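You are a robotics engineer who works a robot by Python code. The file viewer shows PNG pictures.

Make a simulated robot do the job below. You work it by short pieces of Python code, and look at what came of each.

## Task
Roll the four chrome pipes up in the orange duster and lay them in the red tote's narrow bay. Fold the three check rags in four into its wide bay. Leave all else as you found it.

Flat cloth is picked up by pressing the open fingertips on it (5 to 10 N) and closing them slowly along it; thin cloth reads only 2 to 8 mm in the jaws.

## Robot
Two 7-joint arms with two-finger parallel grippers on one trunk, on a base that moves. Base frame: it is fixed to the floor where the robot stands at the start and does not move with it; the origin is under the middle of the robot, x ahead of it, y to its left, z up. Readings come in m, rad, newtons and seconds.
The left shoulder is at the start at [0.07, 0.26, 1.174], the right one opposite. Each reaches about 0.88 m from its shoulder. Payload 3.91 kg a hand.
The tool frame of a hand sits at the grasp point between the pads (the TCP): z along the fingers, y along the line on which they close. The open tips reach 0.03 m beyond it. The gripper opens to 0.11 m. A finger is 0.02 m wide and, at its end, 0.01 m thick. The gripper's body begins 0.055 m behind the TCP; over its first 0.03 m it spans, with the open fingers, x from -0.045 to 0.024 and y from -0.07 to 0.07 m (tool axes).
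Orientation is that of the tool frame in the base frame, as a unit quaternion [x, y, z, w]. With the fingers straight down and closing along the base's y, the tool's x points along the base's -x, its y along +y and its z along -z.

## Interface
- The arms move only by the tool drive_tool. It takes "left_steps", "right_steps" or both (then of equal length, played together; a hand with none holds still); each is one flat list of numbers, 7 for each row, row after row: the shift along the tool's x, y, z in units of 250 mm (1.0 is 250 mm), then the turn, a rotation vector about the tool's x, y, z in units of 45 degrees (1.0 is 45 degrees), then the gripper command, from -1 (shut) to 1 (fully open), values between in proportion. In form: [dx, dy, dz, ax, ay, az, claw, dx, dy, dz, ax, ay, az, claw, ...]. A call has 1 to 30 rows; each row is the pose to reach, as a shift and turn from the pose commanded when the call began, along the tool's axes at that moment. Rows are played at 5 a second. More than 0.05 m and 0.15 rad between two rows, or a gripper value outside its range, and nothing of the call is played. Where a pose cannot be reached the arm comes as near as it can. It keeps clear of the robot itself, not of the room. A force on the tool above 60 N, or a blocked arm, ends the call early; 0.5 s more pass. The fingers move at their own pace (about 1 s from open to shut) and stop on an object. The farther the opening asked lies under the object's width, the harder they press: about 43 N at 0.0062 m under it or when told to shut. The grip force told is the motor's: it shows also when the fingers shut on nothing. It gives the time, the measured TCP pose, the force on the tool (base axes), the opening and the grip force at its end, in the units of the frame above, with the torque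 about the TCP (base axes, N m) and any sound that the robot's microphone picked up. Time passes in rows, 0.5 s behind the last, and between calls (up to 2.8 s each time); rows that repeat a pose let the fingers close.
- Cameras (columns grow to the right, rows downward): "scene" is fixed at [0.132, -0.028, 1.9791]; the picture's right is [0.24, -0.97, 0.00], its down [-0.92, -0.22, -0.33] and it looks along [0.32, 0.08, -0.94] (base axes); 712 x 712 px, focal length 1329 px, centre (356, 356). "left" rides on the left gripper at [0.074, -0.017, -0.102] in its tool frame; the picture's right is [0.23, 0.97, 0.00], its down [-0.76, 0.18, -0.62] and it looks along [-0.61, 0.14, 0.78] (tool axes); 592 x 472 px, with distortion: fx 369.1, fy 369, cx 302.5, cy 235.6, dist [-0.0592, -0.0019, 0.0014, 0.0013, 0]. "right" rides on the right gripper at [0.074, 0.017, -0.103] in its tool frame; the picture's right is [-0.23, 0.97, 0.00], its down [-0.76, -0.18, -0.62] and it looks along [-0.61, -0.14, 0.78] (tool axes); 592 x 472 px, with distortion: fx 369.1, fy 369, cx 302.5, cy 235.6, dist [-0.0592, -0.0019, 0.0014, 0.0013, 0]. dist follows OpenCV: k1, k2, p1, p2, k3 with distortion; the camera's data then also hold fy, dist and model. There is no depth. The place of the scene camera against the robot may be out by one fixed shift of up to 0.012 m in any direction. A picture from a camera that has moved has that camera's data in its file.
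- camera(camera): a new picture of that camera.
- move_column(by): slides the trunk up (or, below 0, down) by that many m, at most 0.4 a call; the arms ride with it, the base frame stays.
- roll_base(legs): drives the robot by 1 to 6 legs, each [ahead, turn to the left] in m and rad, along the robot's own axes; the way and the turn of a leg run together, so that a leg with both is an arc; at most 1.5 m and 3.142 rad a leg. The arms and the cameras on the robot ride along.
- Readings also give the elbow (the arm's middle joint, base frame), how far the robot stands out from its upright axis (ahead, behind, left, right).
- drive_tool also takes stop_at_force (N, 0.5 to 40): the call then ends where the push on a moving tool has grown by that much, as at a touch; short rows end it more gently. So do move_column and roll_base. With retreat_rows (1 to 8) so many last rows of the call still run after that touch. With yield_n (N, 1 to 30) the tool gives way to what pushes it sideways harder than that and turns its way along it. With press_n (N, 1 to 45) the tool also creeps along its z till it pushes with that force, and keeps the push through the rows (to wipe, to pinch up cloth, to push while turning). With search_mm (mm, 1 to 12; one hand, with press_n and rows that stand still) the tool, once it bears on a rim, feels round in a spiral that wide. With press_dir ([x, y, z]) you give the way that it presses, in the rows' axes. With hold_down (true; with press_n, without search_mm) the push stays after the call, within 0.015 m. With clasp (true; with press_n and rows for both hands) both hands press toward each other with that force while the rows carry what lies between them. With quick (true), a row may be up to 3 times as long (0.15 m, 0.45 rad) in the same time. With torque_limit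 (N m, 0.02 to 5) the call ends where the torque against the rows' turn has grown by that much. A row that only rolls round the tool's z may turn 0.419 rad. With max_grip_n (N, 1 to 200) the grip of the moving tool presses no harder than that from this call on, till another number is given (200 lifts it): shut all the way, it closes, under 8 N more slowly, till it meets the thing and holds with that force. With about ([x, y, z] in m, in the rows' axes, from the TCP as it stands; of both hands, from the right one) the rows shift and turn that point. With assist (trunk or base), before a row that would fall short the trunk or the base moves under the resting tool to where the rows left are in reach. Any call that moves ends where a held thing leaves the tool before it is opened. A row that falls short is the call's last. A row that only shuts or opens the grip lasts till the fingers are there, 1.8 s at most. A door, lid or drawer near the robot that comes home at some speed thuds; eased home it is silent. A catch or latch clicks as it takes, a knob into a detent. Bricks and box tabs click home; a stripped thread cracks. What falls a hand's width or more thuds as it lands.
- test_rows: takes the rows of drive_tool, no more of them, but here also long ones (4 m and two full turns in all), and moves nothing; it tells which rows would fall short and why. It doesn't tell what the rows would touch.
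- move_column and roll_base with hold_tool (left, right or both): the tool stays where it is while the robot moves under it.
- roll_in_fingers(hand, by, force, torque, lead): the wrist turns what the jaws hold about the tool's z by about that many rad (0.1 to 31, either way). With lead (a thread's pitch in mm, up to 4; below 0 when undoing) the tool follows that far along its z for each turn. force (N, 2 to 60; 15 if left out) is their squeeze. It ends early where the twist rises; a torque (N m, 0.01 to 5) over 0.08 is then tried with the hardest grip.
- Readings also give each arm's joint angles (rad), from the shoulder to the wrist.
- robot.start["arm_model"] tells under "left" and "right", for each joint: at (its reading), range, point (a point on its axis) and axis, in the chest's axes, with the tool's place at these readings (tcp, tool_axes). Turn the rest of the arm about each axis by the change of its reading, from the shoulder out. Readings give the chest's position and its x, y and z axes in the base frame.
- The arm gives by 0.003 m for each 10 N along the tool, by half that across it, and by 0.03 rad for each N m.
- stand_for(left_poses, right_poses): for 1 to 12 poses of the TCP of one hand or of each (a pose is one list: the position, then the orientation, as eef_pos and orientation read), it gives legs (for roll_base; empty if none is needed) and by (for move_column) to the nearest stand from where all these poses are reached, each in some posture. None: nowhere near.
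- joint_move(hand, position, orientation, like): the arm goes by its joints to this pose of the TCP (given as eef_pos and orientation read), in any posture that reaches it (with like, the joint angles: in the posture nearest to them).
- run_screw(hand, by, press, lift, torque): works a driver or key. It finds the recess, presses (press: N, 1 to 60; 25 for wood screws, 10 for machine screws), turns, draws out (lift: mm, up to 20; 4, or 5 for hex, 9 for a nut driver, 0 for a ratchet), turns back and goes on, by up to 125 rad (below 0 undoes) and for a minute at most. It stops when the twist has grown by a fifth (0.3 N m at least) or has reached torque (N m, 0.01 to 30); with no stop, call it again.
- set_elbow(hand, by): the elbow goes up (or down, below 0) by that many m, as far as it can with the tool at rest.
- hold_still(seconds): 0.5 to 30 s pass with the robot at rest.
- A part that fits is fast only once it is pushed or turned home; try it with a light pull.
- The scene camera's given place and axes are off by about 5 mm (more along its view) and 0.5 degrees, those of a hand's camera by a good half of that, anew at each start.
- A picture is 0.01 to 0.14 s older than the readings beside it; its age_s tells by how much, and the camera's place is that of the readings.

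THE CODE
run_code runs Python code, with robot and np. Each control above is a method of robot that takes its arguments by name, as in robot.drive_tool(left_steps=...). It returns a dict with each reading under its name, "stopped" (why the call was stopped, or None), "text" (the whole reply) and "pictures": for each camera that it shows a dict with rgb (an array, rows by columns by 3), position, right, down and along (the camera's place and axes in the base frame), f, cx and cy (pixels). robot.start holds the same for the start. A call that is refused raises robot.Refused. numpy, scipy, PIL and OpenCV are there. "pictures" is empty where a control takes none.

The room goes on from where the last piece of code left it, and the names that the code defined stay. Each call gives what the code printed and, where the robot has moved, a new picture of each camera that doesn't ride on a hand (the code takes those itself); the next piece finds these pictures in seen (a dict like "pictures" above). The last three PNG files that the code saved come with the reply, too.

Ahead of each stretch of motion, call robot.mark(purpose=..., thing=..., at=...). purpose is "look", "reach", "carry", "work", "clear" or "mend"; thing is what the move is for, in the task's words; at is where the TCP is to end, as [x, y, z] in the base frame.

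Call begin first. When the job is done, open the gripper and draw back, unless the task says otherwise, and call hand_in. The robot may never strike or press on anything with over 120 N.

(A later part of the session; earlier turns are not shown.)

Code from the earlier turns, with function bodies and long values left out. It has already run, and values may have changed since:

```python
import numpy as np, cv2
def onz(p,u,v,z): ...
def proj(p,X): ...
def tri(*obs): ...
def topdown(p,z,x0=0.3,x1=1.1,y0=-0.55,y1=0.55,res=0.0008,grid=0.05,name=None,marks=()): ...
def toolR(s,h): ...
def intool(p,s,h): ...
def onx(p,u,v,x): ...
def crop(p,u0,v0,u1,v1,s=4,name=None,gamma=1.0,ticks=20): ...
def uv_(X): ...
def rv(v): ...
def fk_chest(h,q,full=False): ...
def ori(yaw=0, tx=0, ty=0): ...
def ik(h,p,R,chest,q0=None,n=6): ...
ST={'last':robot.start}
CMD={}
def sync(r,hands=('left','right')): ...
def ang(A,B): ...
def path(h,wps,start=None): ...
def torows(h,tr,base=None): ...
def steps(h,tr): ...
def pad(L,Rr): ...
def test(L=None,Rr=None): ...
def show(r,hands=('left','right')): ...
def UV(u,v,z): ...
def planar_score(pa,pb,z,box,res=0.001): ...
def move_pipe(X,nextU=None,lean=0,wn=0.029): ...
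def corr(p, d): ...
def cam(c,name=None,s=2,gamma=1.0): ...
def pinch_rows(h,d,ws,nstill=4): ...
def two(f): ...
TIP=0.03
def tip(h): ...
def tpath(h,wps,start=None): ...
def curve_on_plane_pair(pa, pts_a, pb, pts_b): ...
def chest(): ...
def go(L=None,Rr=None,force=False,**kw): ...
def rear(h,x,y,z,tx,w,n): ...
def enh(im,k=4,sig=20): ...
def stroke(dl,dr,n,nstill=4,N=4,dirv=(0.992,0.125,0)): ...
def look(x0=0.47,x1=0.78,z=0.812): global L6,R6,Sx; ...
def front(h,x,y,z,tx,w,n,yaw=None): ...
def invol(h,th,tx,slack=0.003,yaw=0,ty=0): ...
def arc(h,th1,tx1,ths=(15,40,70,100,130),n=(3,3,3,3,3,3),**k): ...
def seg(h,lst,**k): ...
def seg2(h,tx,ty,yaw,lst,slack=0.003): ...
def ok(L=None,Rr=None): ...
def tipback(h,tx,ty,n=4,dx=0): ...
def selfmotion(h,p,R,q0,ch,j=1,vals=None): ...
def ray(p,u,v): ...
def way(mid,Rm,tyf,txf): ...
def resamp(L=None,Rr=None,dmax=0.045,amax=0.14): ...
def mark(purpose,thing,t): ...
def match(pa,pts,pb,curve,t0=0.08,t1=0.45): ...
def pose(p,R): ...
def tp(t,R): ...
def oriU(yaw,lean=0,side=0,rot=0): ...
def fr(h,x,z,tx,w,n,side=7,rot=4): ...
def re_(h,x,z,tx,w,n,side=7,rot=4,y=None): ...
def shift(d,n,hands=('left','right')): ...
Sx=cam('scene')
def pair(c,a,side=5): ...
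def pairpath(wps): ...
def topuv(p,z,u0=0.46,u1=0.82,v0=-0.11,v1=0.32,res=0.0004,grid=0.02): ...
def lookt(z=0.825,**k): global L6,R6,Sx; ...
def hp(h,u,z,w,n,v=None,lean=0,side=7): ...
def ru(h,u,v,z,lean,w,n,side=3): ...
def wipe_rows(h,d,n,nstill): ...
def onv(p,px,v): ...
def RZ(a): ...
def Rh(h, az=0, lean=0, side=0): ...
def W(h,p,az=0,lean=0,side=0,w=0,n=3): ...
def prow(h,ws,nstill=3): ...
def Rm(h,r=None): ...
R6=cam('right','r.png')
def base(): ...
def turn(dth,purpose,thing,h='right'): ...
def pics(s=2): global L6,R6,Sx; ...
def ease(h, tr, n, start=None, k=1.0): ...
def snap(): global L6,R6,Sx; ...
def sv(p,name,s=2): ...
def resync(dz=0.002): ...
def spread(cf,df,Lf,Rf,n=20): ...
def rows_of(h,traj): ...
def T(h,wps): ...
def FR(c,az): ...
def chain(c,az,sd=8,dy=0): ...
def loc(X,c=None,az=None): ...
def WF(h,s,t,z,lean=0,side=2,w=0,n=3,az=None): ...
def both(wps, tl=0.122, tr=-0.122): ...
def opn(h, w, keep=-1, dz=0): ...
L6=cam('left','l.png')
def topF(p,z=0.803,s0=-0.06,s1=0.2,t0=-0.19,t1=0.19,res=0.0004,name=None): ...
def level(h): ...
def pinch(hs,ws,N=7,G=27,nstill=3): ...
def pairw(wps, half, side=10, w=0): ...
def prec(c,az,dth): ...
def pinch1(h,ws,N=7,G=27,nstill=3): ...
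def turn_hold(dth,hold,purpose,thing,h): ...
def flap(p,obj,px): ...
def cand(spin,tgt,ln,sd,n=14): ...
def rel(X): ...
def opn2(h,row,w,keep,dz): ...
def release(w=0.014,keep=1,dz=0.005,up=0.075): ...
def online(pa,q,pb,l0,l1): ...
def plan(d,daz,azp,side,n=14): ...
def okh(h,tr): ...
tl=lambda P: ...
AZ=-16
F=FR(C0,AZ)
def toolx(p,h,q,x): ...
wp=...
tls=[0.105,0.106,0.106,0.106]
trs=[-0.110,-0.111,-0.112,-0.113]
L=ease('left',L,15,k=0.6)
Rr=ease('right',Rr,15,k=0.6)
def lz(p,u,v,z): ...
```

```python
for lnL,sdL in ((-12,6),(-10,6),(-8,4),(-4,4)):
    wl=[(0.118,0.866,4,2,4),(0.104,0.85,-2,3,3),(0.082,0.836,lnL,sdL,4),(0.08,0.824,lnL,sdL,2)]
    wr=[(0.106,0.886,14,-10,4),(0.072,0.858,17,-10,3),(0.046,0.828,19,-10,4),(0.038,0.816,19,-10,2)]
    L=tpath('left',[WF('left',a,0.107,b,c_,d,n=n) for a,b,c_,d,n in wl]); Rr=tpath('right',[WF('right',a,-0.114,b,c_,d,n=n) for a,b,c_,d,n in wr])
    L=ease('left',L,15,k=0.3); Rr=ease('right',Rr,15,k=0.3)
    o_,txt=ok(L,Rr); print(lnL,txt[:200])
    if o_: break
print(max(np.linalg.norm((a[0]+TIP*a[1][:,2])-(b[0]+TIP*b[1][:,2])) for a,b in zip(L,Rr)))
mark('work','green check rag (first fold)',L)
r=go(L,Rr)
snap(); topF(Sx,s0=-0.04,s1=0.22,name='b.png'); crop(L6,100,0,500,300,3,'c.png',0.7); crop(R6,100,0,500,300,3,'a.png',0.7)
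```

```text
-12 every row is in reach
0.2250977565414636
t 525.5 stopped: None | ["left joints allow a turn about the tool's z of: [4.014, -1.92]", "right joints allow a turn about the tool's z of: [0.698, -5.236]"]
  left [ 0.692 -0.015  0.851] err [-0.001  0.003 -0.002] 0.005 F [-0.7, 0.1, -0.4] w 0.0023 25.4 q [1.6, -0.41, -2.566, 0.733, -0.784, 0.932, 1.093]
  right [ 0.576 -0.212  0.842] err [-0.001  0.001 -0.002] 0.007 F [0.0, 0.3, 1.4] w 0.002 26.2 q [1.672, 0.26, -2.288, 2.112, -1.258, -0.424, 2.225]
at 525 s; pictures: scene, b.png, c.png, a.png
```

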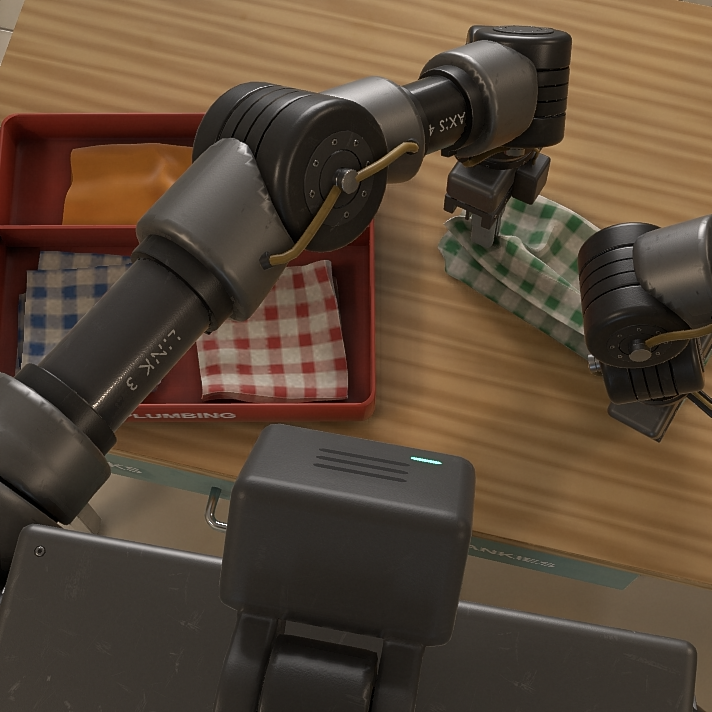

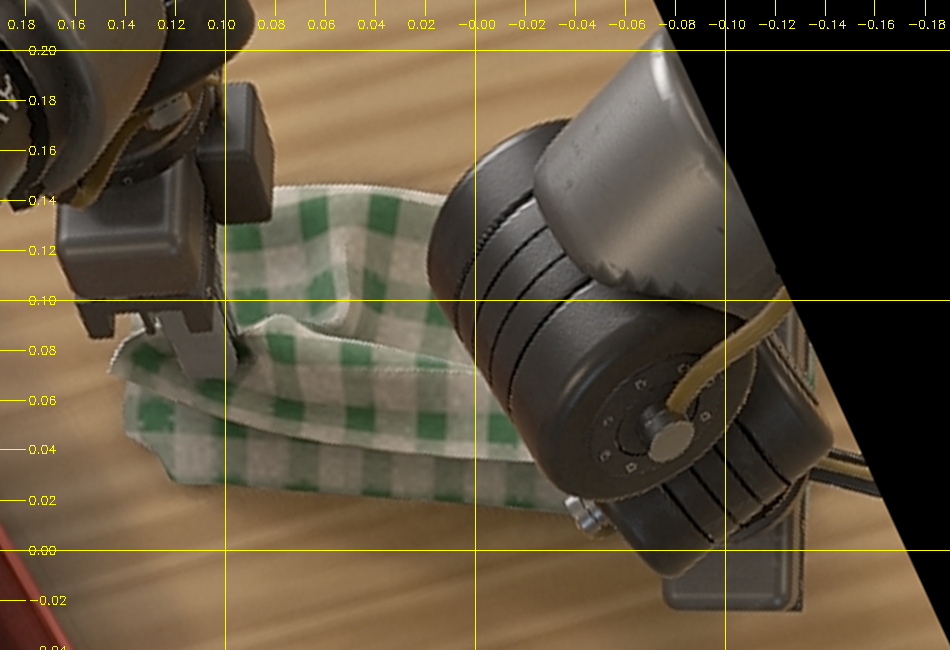

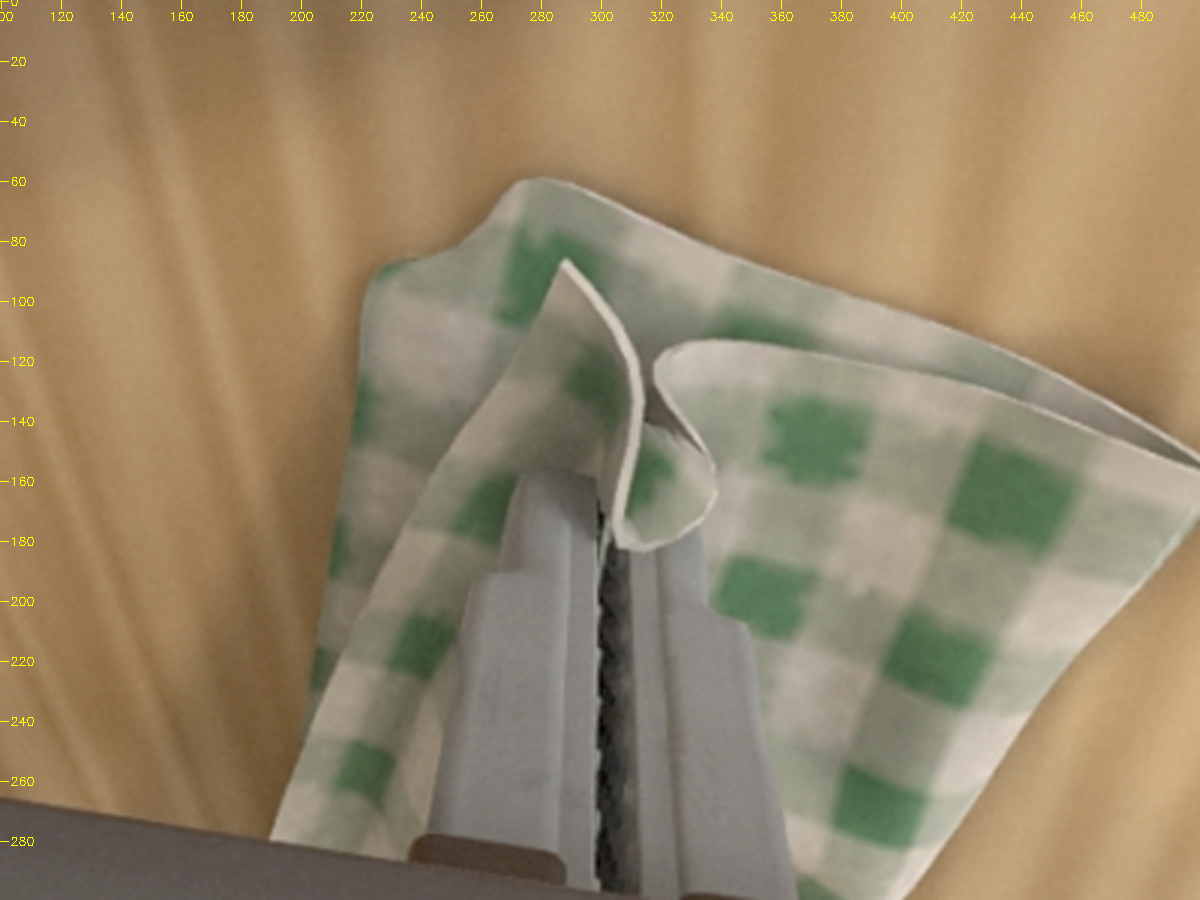

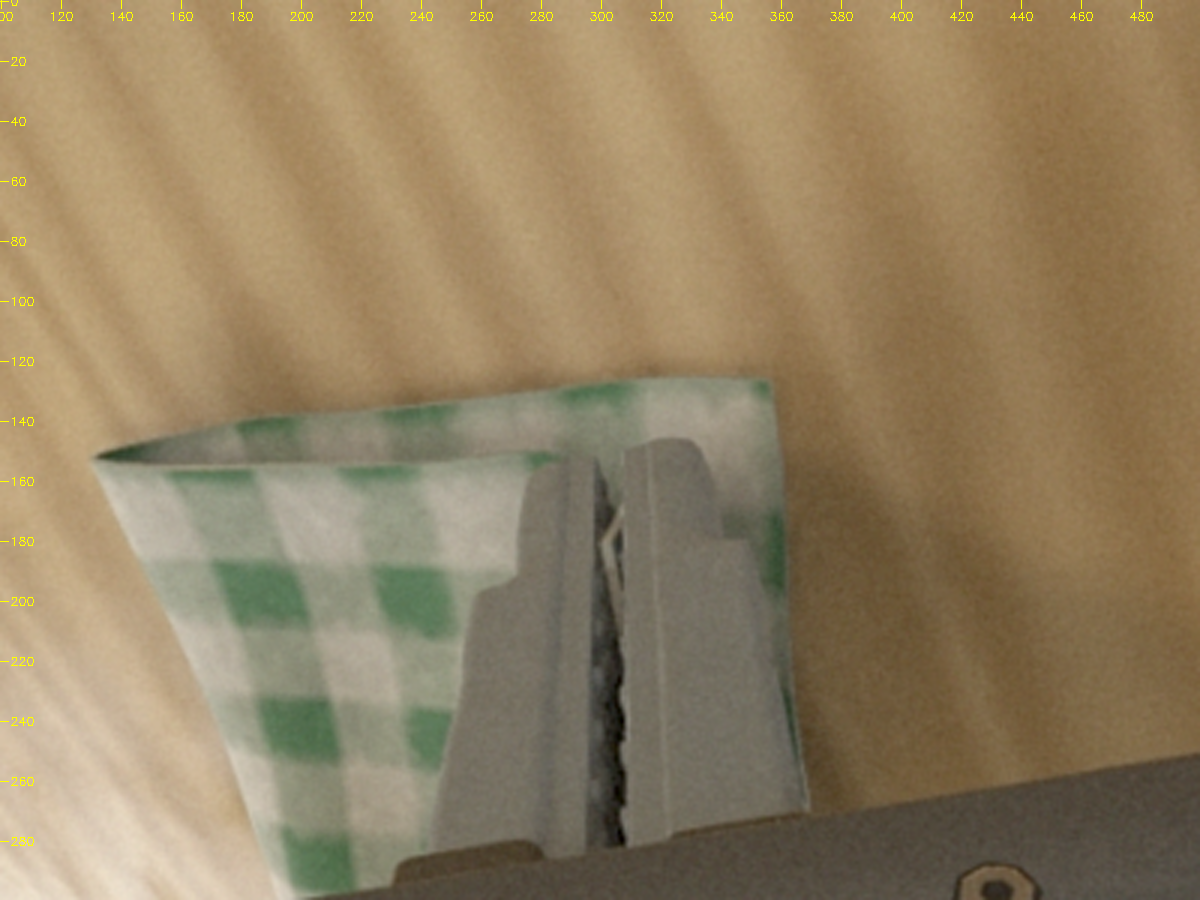

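```python
crop(L6,200,40,560,300,3,'c.png',0.7)
print('R corner',lz(R6,357,126,0.802),'fold',lz(R6,130,152,0.812),'top rows',[lz(R6,u,v,0.81) for u,v in ((170,157),(226,156),(283,152))])
print('L edge',lz(L6,220,110,0.802),'top rows',[lz(L6,u,v,0.81) for u,v in ((437,165),(372,147),(318,120))],'fold',lz(L6,505,160,0.81))
print('H tip',[lz(L6,288,87,z) for z in (0.808,0.815,0.822)])
print(loc(tip('left')),loc(tip('right')))
```

```text
R corner [ 0.014 -0.128  0.802] fold [ 0.126 -0.135  0.812] top rows [array([ 0.104, -0.128,  0.81 ]), array([ 0.072, -0.125,  0.81 ]), array([ 0.044, -0.124,  0.81 ])]
L edge [0.033 0.117 0.802] top rows [array([0.128, 0.129, 0.81 ]), array([0.101, 0.127, 0.81 ]), array([0.077, 0.131, 0.81 ])] fold [0.15 0.14 0.81]
H tip [array([0.062, 0.139, 0.808]), array([0.063, 0.142, 0.815]), array([0.065, 0.145, 0.822])]
[0.08  0.107 0.824] [ 0.038 -0.114  0.816]
at 525 s; pictures: c.png
```

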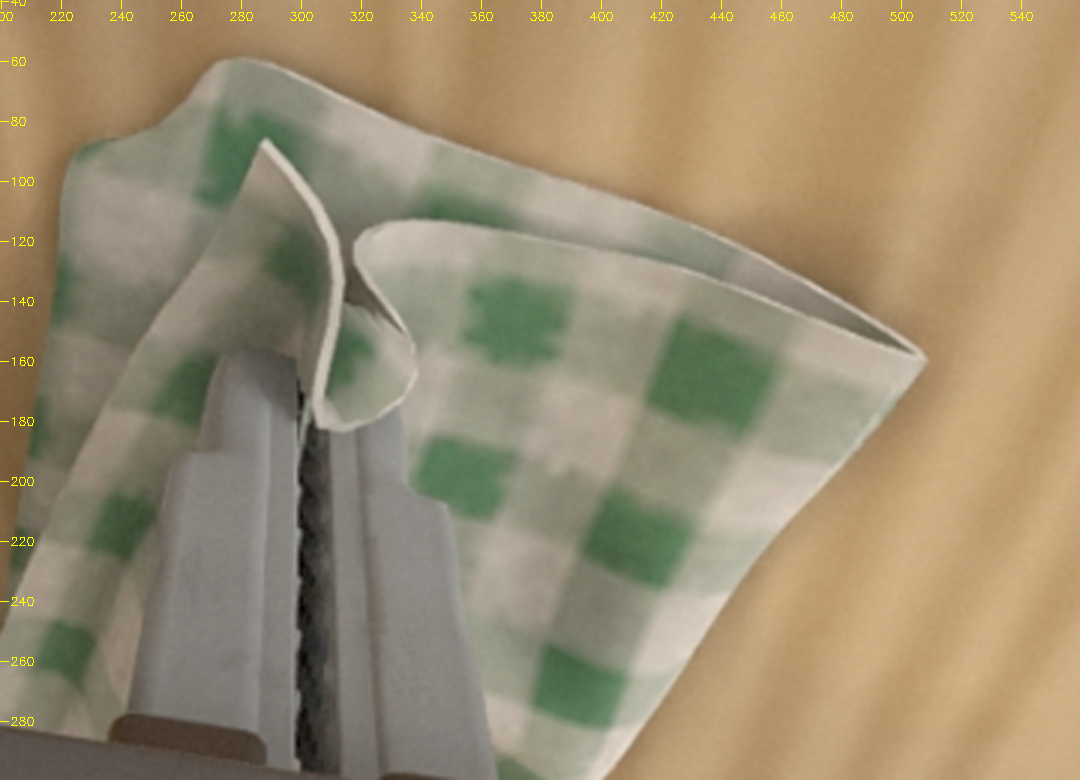

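```python
wl=[(0.115,0.85,2,4,3),(0.166,0.878,14,4,4),(0.14,0.85,10,4,3),(0.116,0.83,4,5,3),(0.10,0.823,-3,6,2),(0.088,0.821,-8,6,2)]
wr=[(0.085,0.868,16,-10,3),(0.15,0.908,14,-10,4),(0.112,0.87,17,-10,3),(0.078,0.838,19,-10,3),(0.056,0.824,20,-10,2),(0.04,0.819,20,-10,2)]
L=tpath('left',[WF('left',a,0.107,b,c_,d,n=n) for a,b,c_,d,n in wl]); Rr=tpath('right',[WF('right',a,-0.114,b,c_,d,n=n) for a,b,c_,d,n in wr])
L=ease('left',L,20,k=0.3); Rr=ease('right',Rr,20,k=0.3)
print(ok(L,Rr)[1][:300],max(np.linalg.norm((a[0]+TIP*a[1][:,2])-(b[0]+TIP*b[1][:,2])) for a,b in zip(L,Rr)))
mark('mend','green check rag (first fold came 2 cm early)',L)
r=go(L,Rr)
snap(); topF(Sx,s0=-0.04,s1=0.22,name='b.png'); crop(L6,160,0,560,300,3,'c.png',0.7); crop(R6,80,0,480,300,3,'a.png',0.7)
```

```text
every row is in reach 0.2261614467587259
t 529.9 stopped: None | ["left joints allow a turn about the tool's z of: [4.189, -2.269]", "right joints allow a turn about the tool's z of: [0.698, -5.236]"]
  left [ 0.699 -0.018  0.849] err [ 0.     0.002 -0.002] 0.006 F [-0.8, 0.0, -0.4] w 0.0023 25.7 q [1.529, -0.407, -2.367, 0.599, -1.056, 0.766, 0.84]
  right [ 0.578 -0.212  0.845] err [-0.001  0.001 -0.002] 0.007 F [-0.5, 0.5, 0.2] w 0.002 26.4 q [1.676, 0.26, -2.288, 2.121, -1.265, -0.44, 2.239]
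at 530 s; pictures: scene, b.png, c.png, a.png
```

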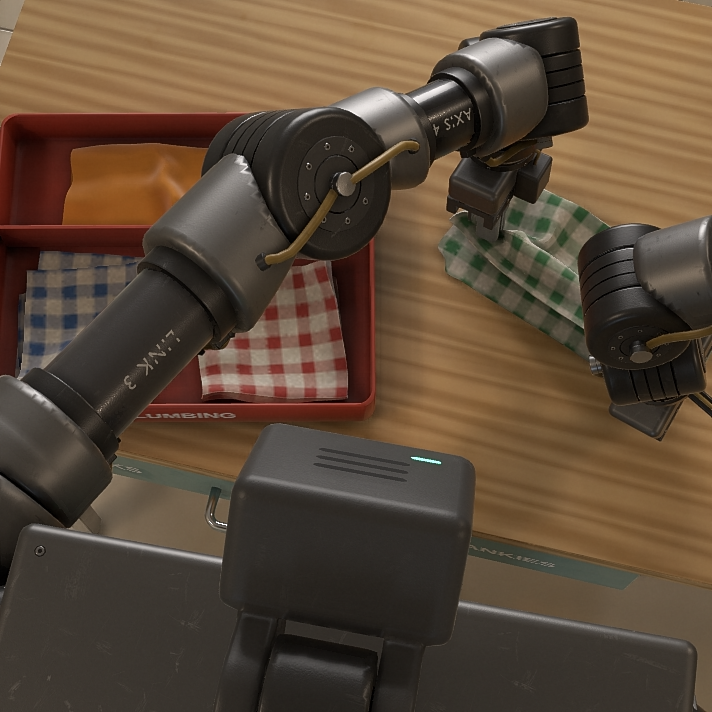

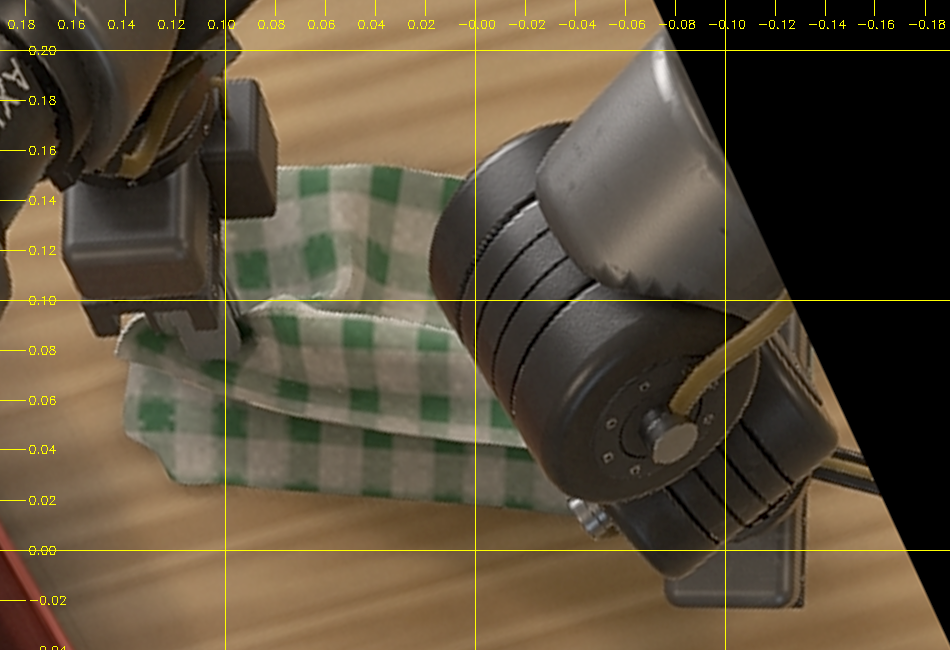

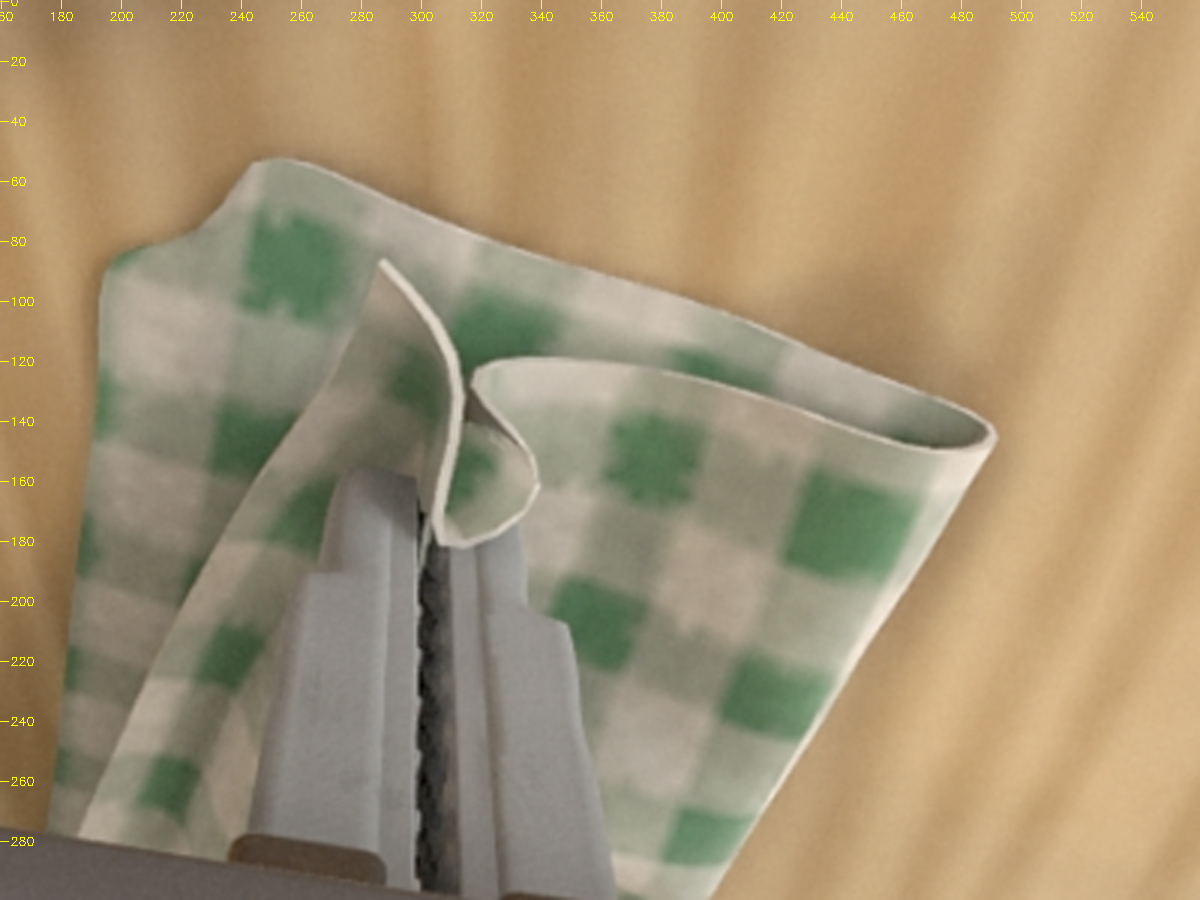

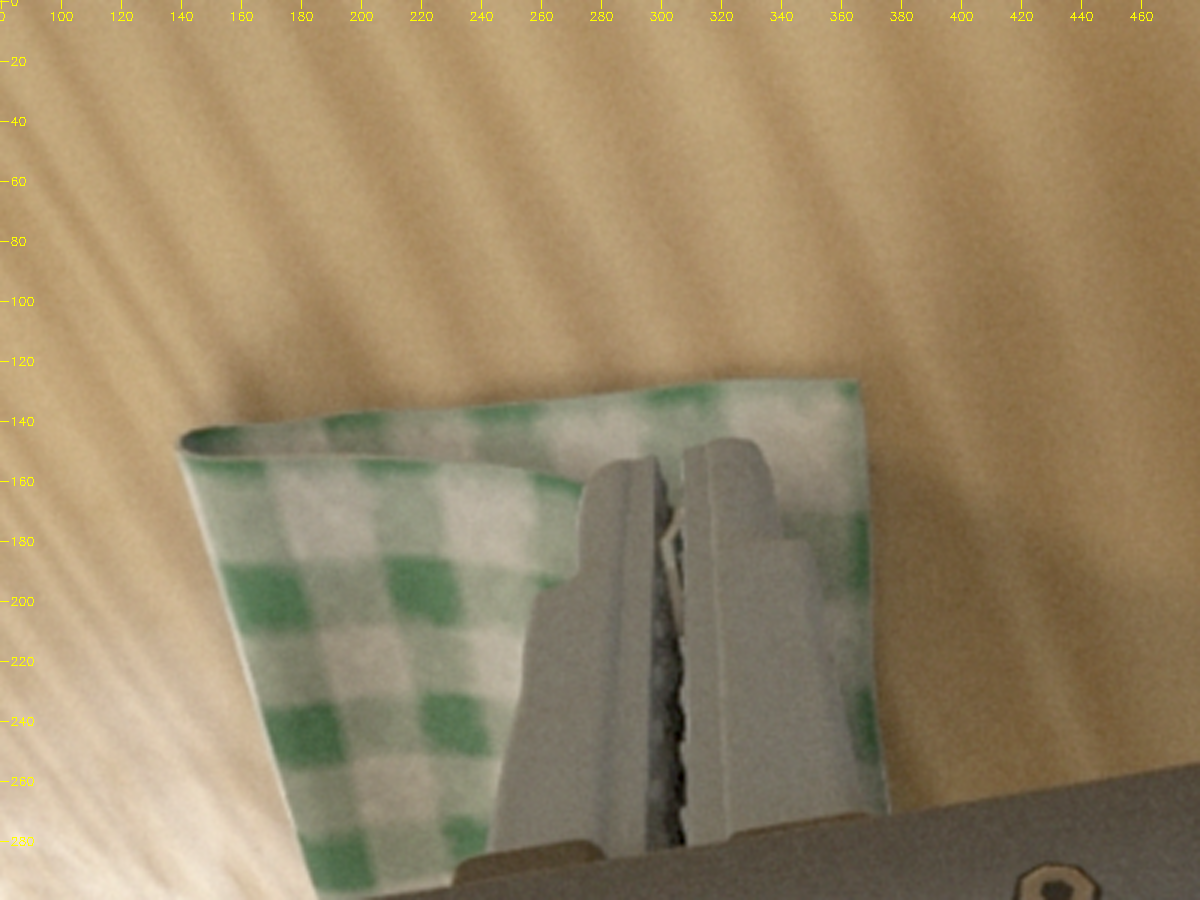

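```python
print('now R corner',lz(R6,366,127,0.802),'fold',lz(R6,139,147,0.812),'top rows',[lz(R6,u,v,0.812) for u,v in ((155,156),(212,156),(266,162))])
print('now L top rows',[lz(L6,u,v,0.812) for u,v in ((441,173),(377,152),(317,125))],'fold',lz(L6,492,145,0.81),'edge',lz(L6,193,110,0.802))
# camera of the right hand in the earlier (drag) pose
Rn=Rm('right'); pn=np.array(ST['last']['right_eef_pos']); Ro=Rh('right',AZ,12,-10); po=np.array([0.710,-0.246,0.974])
old=dict(R6); Q=Ro@Rn.T
old['position']=po+Q@(np.array(R6['position'])-pn)
for k in ('right','down','along'): old[k]=Q@np.array(R6[k])
P=None
for q,dl in (((578,37),0),((535,42),0.024),((485,51),0.0297),((442,60),0.0297),((412,72),0.0297),((393,88),0.0297),((378,106),0.0297),((338,133),0.0297)):
    o,d=ray(old,*q)
    if P is None: P=o+d*(0.802-o[2])/d[2]
    else:
        b=(P-o)@d; h2=dl**2-np.sum((P-o-b*d)**2); P=o+d*(b-np.sqrt(max(h2,0)))
        if P[2]<0.802: P=o+d*(0.802-o[2])/d[2]
    print(q,loc(P).round(3),lz(old,*q,0.802))
print('tip',loc(po+0.03*Ro[:,2]))
crop(R6,280,120,400,290,6,'a.png',0.6); crop(Sx,430,170,620,360,6,'b.png',0.7)
```

```text
now R corner [ 0.013 -0.127  0.802] fold [ 0.124 -0.135  0.812] top rows [array([ 0.116, -0.13 ,  0.812]), array([ 0.082, -0.126,  0.812]), array([ 0.056, -0.12 ,  0.812])]
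now L top rows [array([0.14 , 0.126, 0.812]), array([0.113, 0.127, 0.812]), array([0.087, 0.13 , 0.812])] fold [0.153 0.143 0.81 ] edge [0.034 0.116 0.802]
(578, 37) [ 0.024 -0.127  0.802] [ 0.024 -0.127  0.802]
(535, 42) [ 0.049 -0.128  0.802] [ 0.049 -0.128  0.802]
(485, 51) [ 0.078 -0.128  0.803] [ 0.078 -0.128  0.802]
(442, 60) [ 0.106 -0.129  0.814] [ 0.105 -0.127  0.802]
(412, 72) [ 0.125 -0.128  0.837] [ 0.125 -0.123  0.802]
(393, 88) [ 0.135 -0.125  0.865] [ 0.138 -0.115  0.802]
(378, 106) [ 0.142 -0.122  0.894] [ 0.15  -0.105  0.802]
(338, 133) [ 0.159 -0.118  0.918] [ 0.183 -0.09   0.802]
tip [ 0.171 -0.11   0.945]
at 530 s; pictures: a.png, b.png
```

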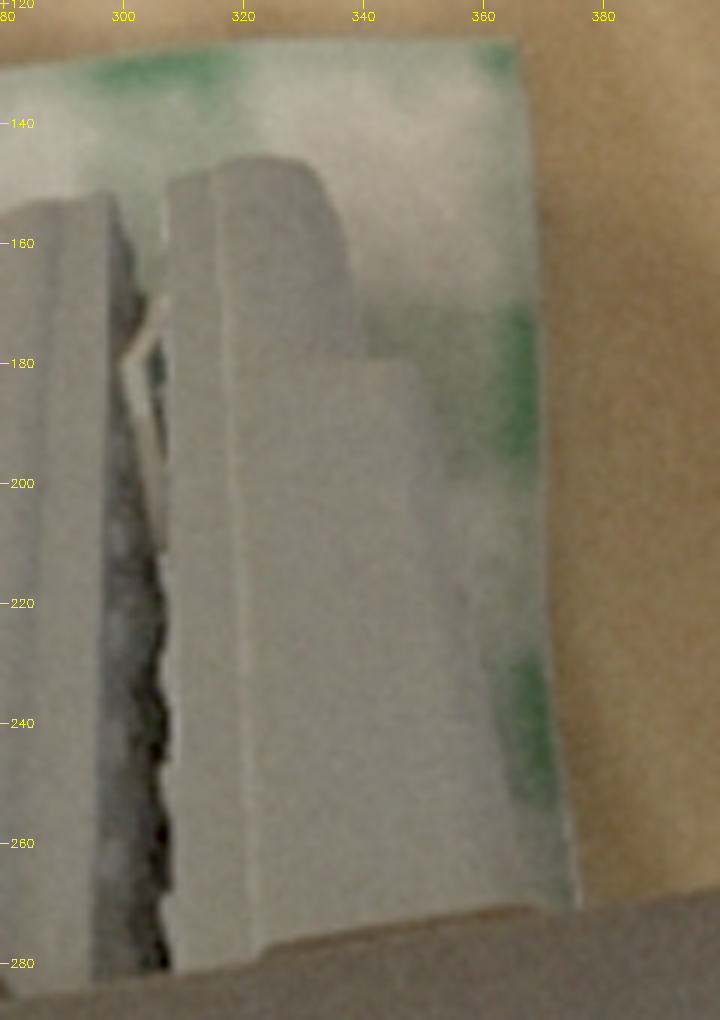

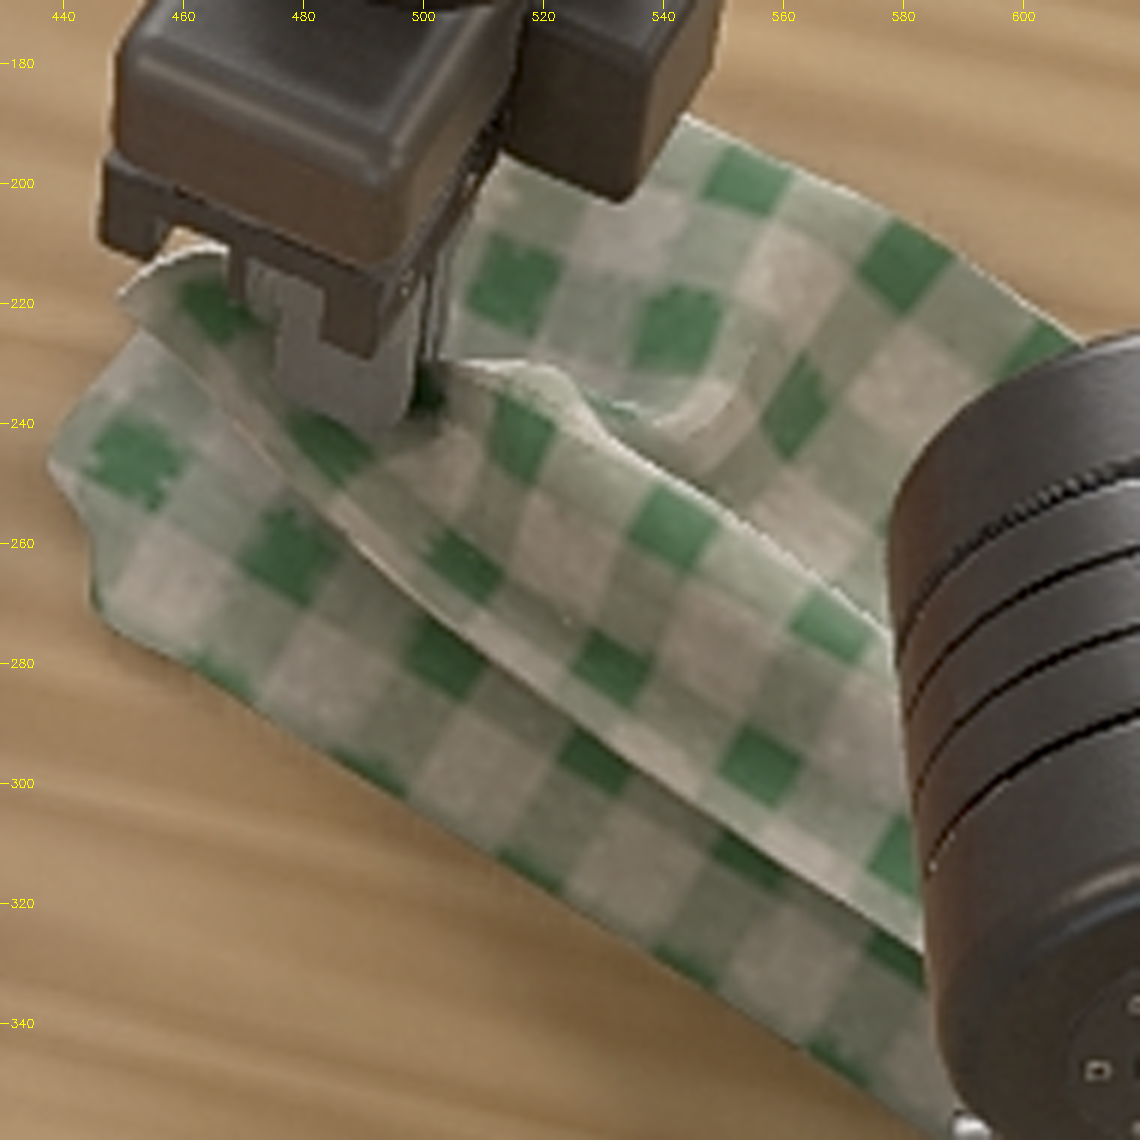

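```python
for sF,lnF in ((0.19,20),(0.19,24),(0.185,24),(0.18,24)):
    wl=[(0.13,0.852,8,5,3),(sF,0.877,lnF,6,4),(0.163,0.85,20,6,3),(0.138,0.832,18,6,3),(0.114,0.825,8,6,3),(0.09,0.822,-6,6,3)]
    wr=[(0.095,0.87,18,-10,3),(sF-0.014,0.906,20,-10,4),(0.14,0.87,24,-10,3),(0.106,0.839,25,-10,3),(0.072,0.824,25,-10,3),(0.036,0.818,22,-10,3)]
    L=tpath('left',[WF('left',a,0.107,b,c_,d,n=n) for a,b,c_,d,n in wl]); Rr=tpath('right',[WF('right',a,-0.114,b,c_,d,n=n) for a,b,c_,d,n in wr])
    L=ease('left',L,22,k=0.3); Rr=ease('right',Rr,22,k=0.3)
    o_,txt=ok(L,Rr); print(sF,lnF,txt[:260],steps('left',L))
    if o_: break
mark('mend','green check rag (first fold came early)',L)
r=go(L,Rr)
snap(); topF(Sx,s0=-0.04,s1=0.22,name='b.png'); crop(L6,160,0,560,300,3,'c.png',0.7); crop(R6,60,0,460,300,3,'a.png',0.7)
```

```text
0.19 20 every row is in reach (np.float64(0.0163), np.float64(0.077))
t 534.8 stopped: None | ["left joints allow a turn about the tool's z of: [4.189, -2.443]", "right joints allow a turn about the tool's z of: [0.698, -5.236]"]
  left [ 0.7   -0.019  0.85 ] err [-0.     0.001 -0.002] 0.008 F [-0.7, -0.1, -0.6] w 0.0023 25.6 q [1.541, -0.361, -2.274, 0.681, -1.063, 0.641, 0.845]
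  right [ 0.573 -0.21   0.844] err [-0.001  0.002 -0.002] 0.005 F [-0.1, -0.1, -0.3] w 0.002 26.5 q [1.66, 0.216, -2.302, 2.138, -1.304, -0.478, 2.327]
at 535 s; pictures: scene, b.png, c.png, a.png
```

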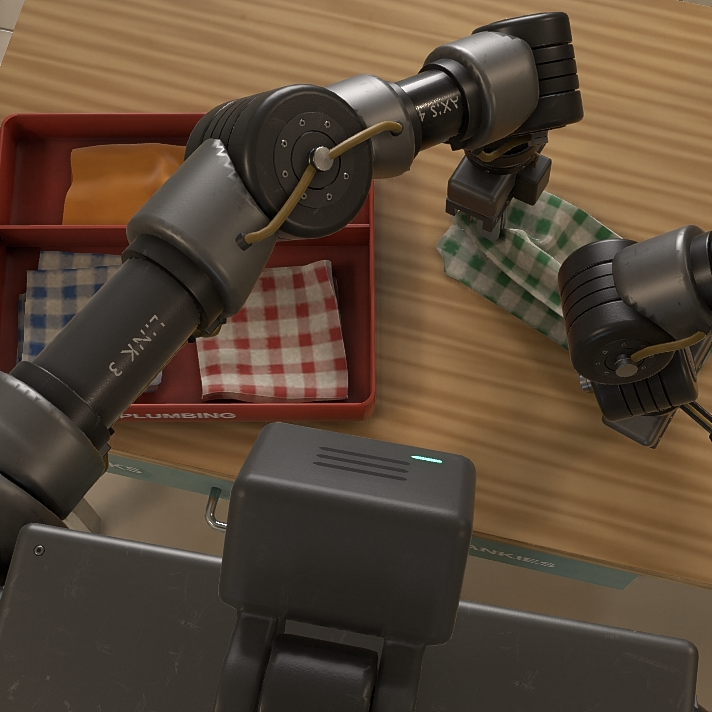

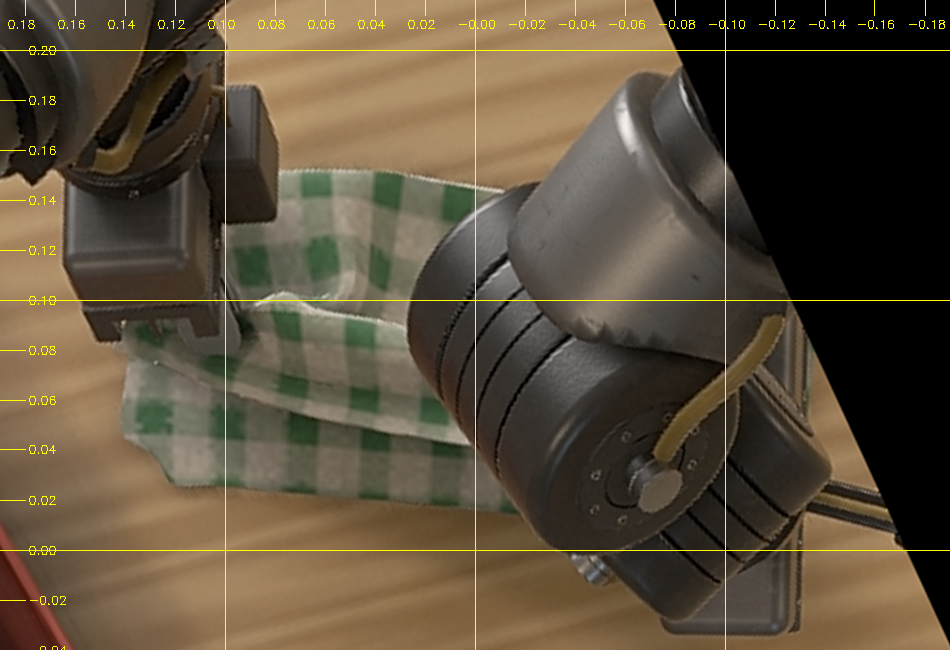

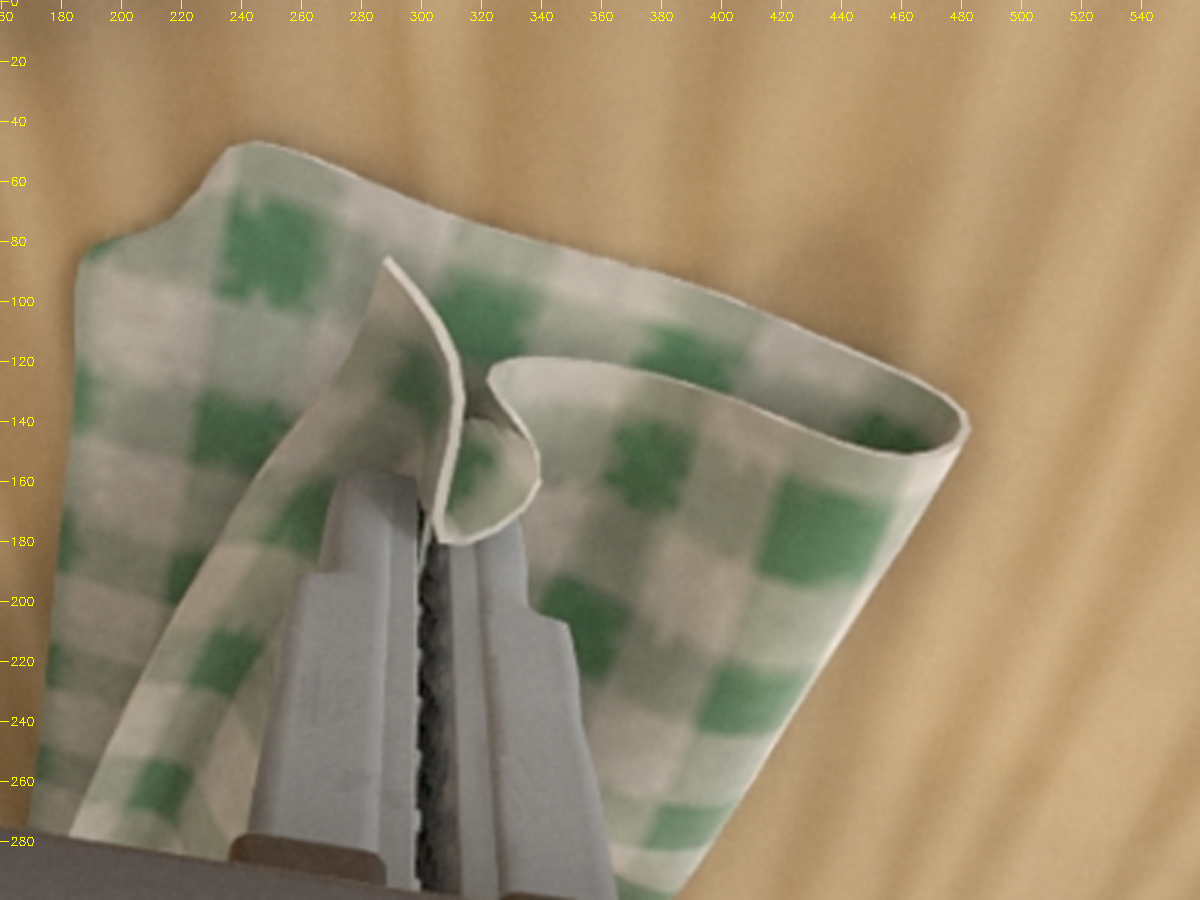

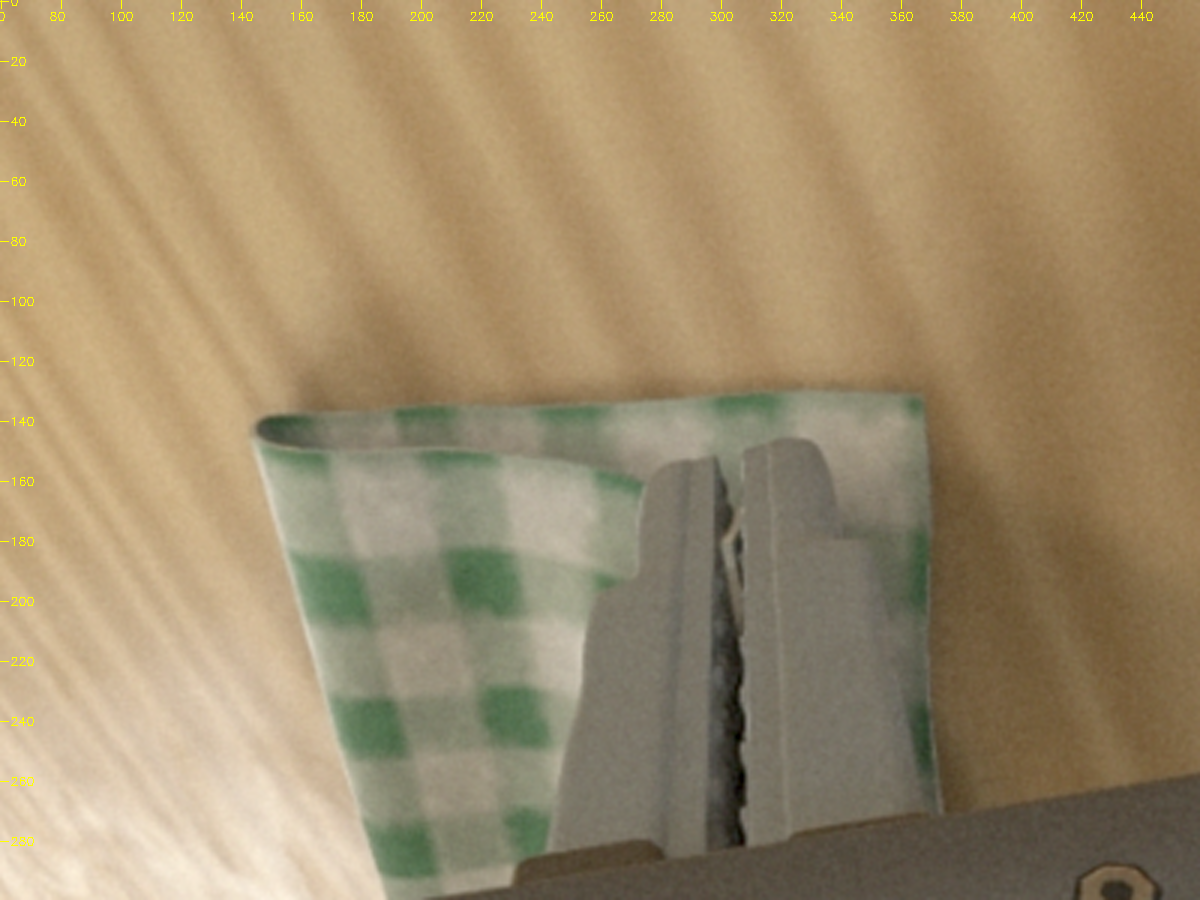

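```python
out={}
for h,dz0,w in (('left',-0.007,0.018),('right',0.002,0.014)):
    p0,R,w0=CMD[h]; a=(p0+[0,0,dz0*0.5],R,w0); b=(p0+[0,0,dz0],R,w0); o=opn2(h,b,w,1,0.003); p,R,_=o
    out[h]=[a,b,o,o]+[(p+[0,0,0.075*x],R,w) for x in (0.15,0.4,0.7,1.0)]
print(ok(out['left'],out['right'])[1][:300])
mark('clear','green check rag (first fold)',out['left'])
r=go(out['left'],out['right'])
snap(); topF(Sx,s0=-0.04,s1=0.22,name='b.png'); topF(L6,s0=-0.04,s1=0.22,z=0.808,name='c.png'); topF(R6,s0=-0.04,s1=0.22,z=0.808,name='a.png')
```

```text
every row is in reach
t 537.0 stopped: None | ["left joints allow a turn about the tool's z of: [4.363, -2.269]", "right joints allow a turn about the tool's z of: [0.524, -5.411]"]
  left [ 0.691 -0.016  0.923] err [ 0.     0.001 -0.001] 0.007 F [-0.8, 0.1, -0.3] w 0.0184 0.1 q [1.696, -0.272, -2.11, 0.899, -1.164, 0.586, 0.895]
  right [ 0.567 -0.208  0.921] err [-0.     0.002 -0.002] 0.006 F [0.5, 0.3, -0.1] w 0.014 0.0 q [1.89, 0.204, -2.288, 2.304, -1.271, -0.312, 2.403]
at 537 s; pictures: scene, b.png, c.png, a.png
```

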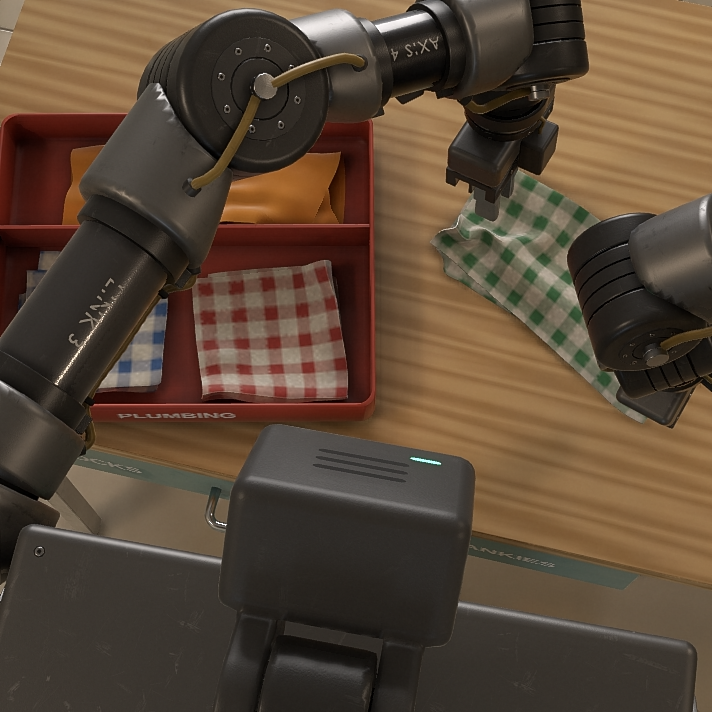

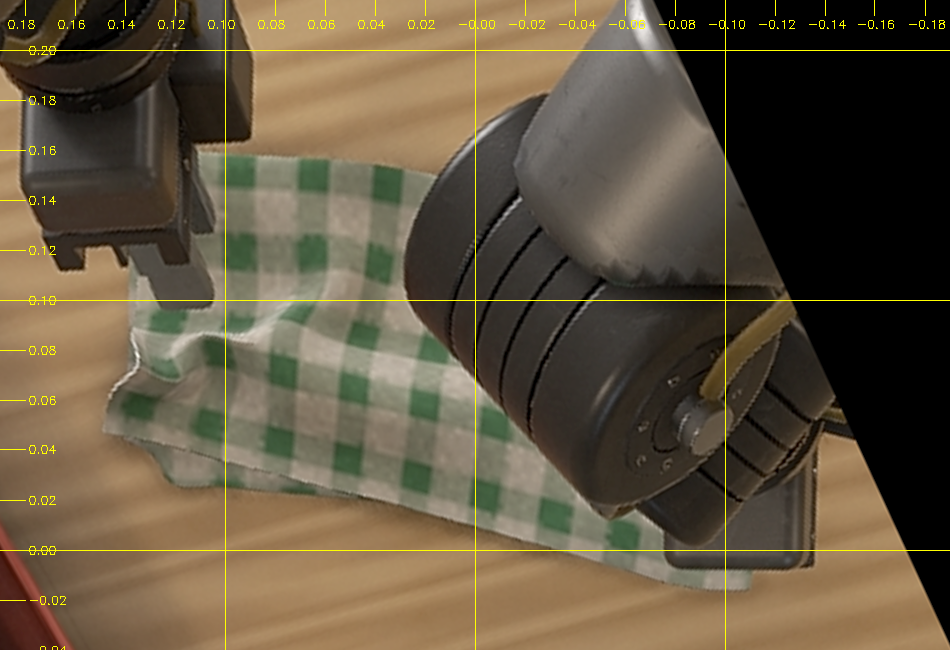

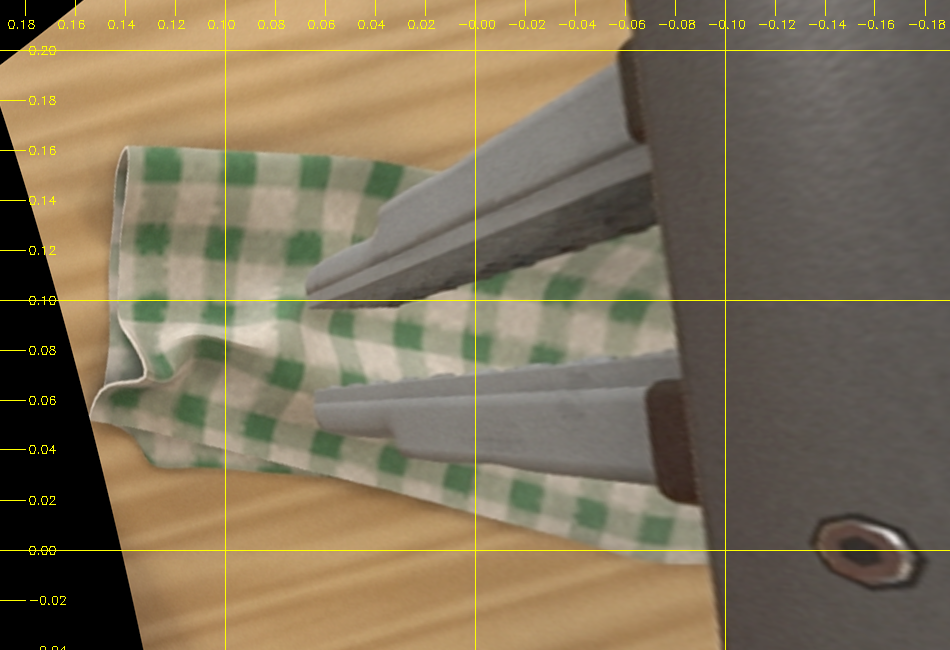

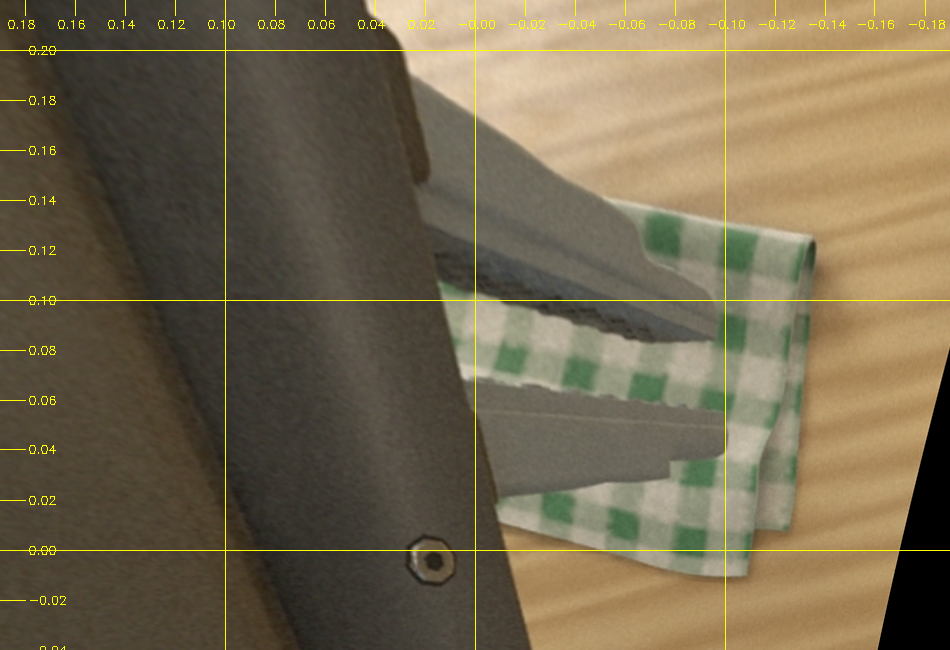

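```python
c0=F(0.015,0.015,0); C0=(c0[0],c0[1]); AZ=-21.5; F=FR(C0,AZ); print(C0)
sL,sR,tm=0.024,0.112,0.008
L=tpath('left',[WF('left',sL,tm,0.85,0,10,0.052,14,az=AZ+90)]); Rr=tpath('right',[WF('right',0.07,-0.07,0.89,10,2,0.035,7,az=AZ+48),WF('right',sR,tm,0.85,0,10,0.052,7,az=AZ+90)])
L=ease('left',L,15,k=0.3); Rr=ease('right',Rr,15,k=0.3)
print(steps('left',L),steps('right',Rr),ok(L,Rr)[1][:400])
print([round(float(np.linalg.norm(a[0]-b[0])),3) for a,b in zip(L,Rr)])
```

```text
(np.float64(0.5985534857763297), np.float64(-0.08971563489818021))
(np.float64(0.0118), np.float64(0.156)) (np.float64(0.0193), np.float64(0.15)) every row is in reach
[0.222, 0.214, 0.204, 0.191, 0.175, 0.158, 0.141, 0.124, 0.108, 0.095, 0.089, 0.089, 0.092, 0.095, 0.098]
at 537 s; pictures: scene
```

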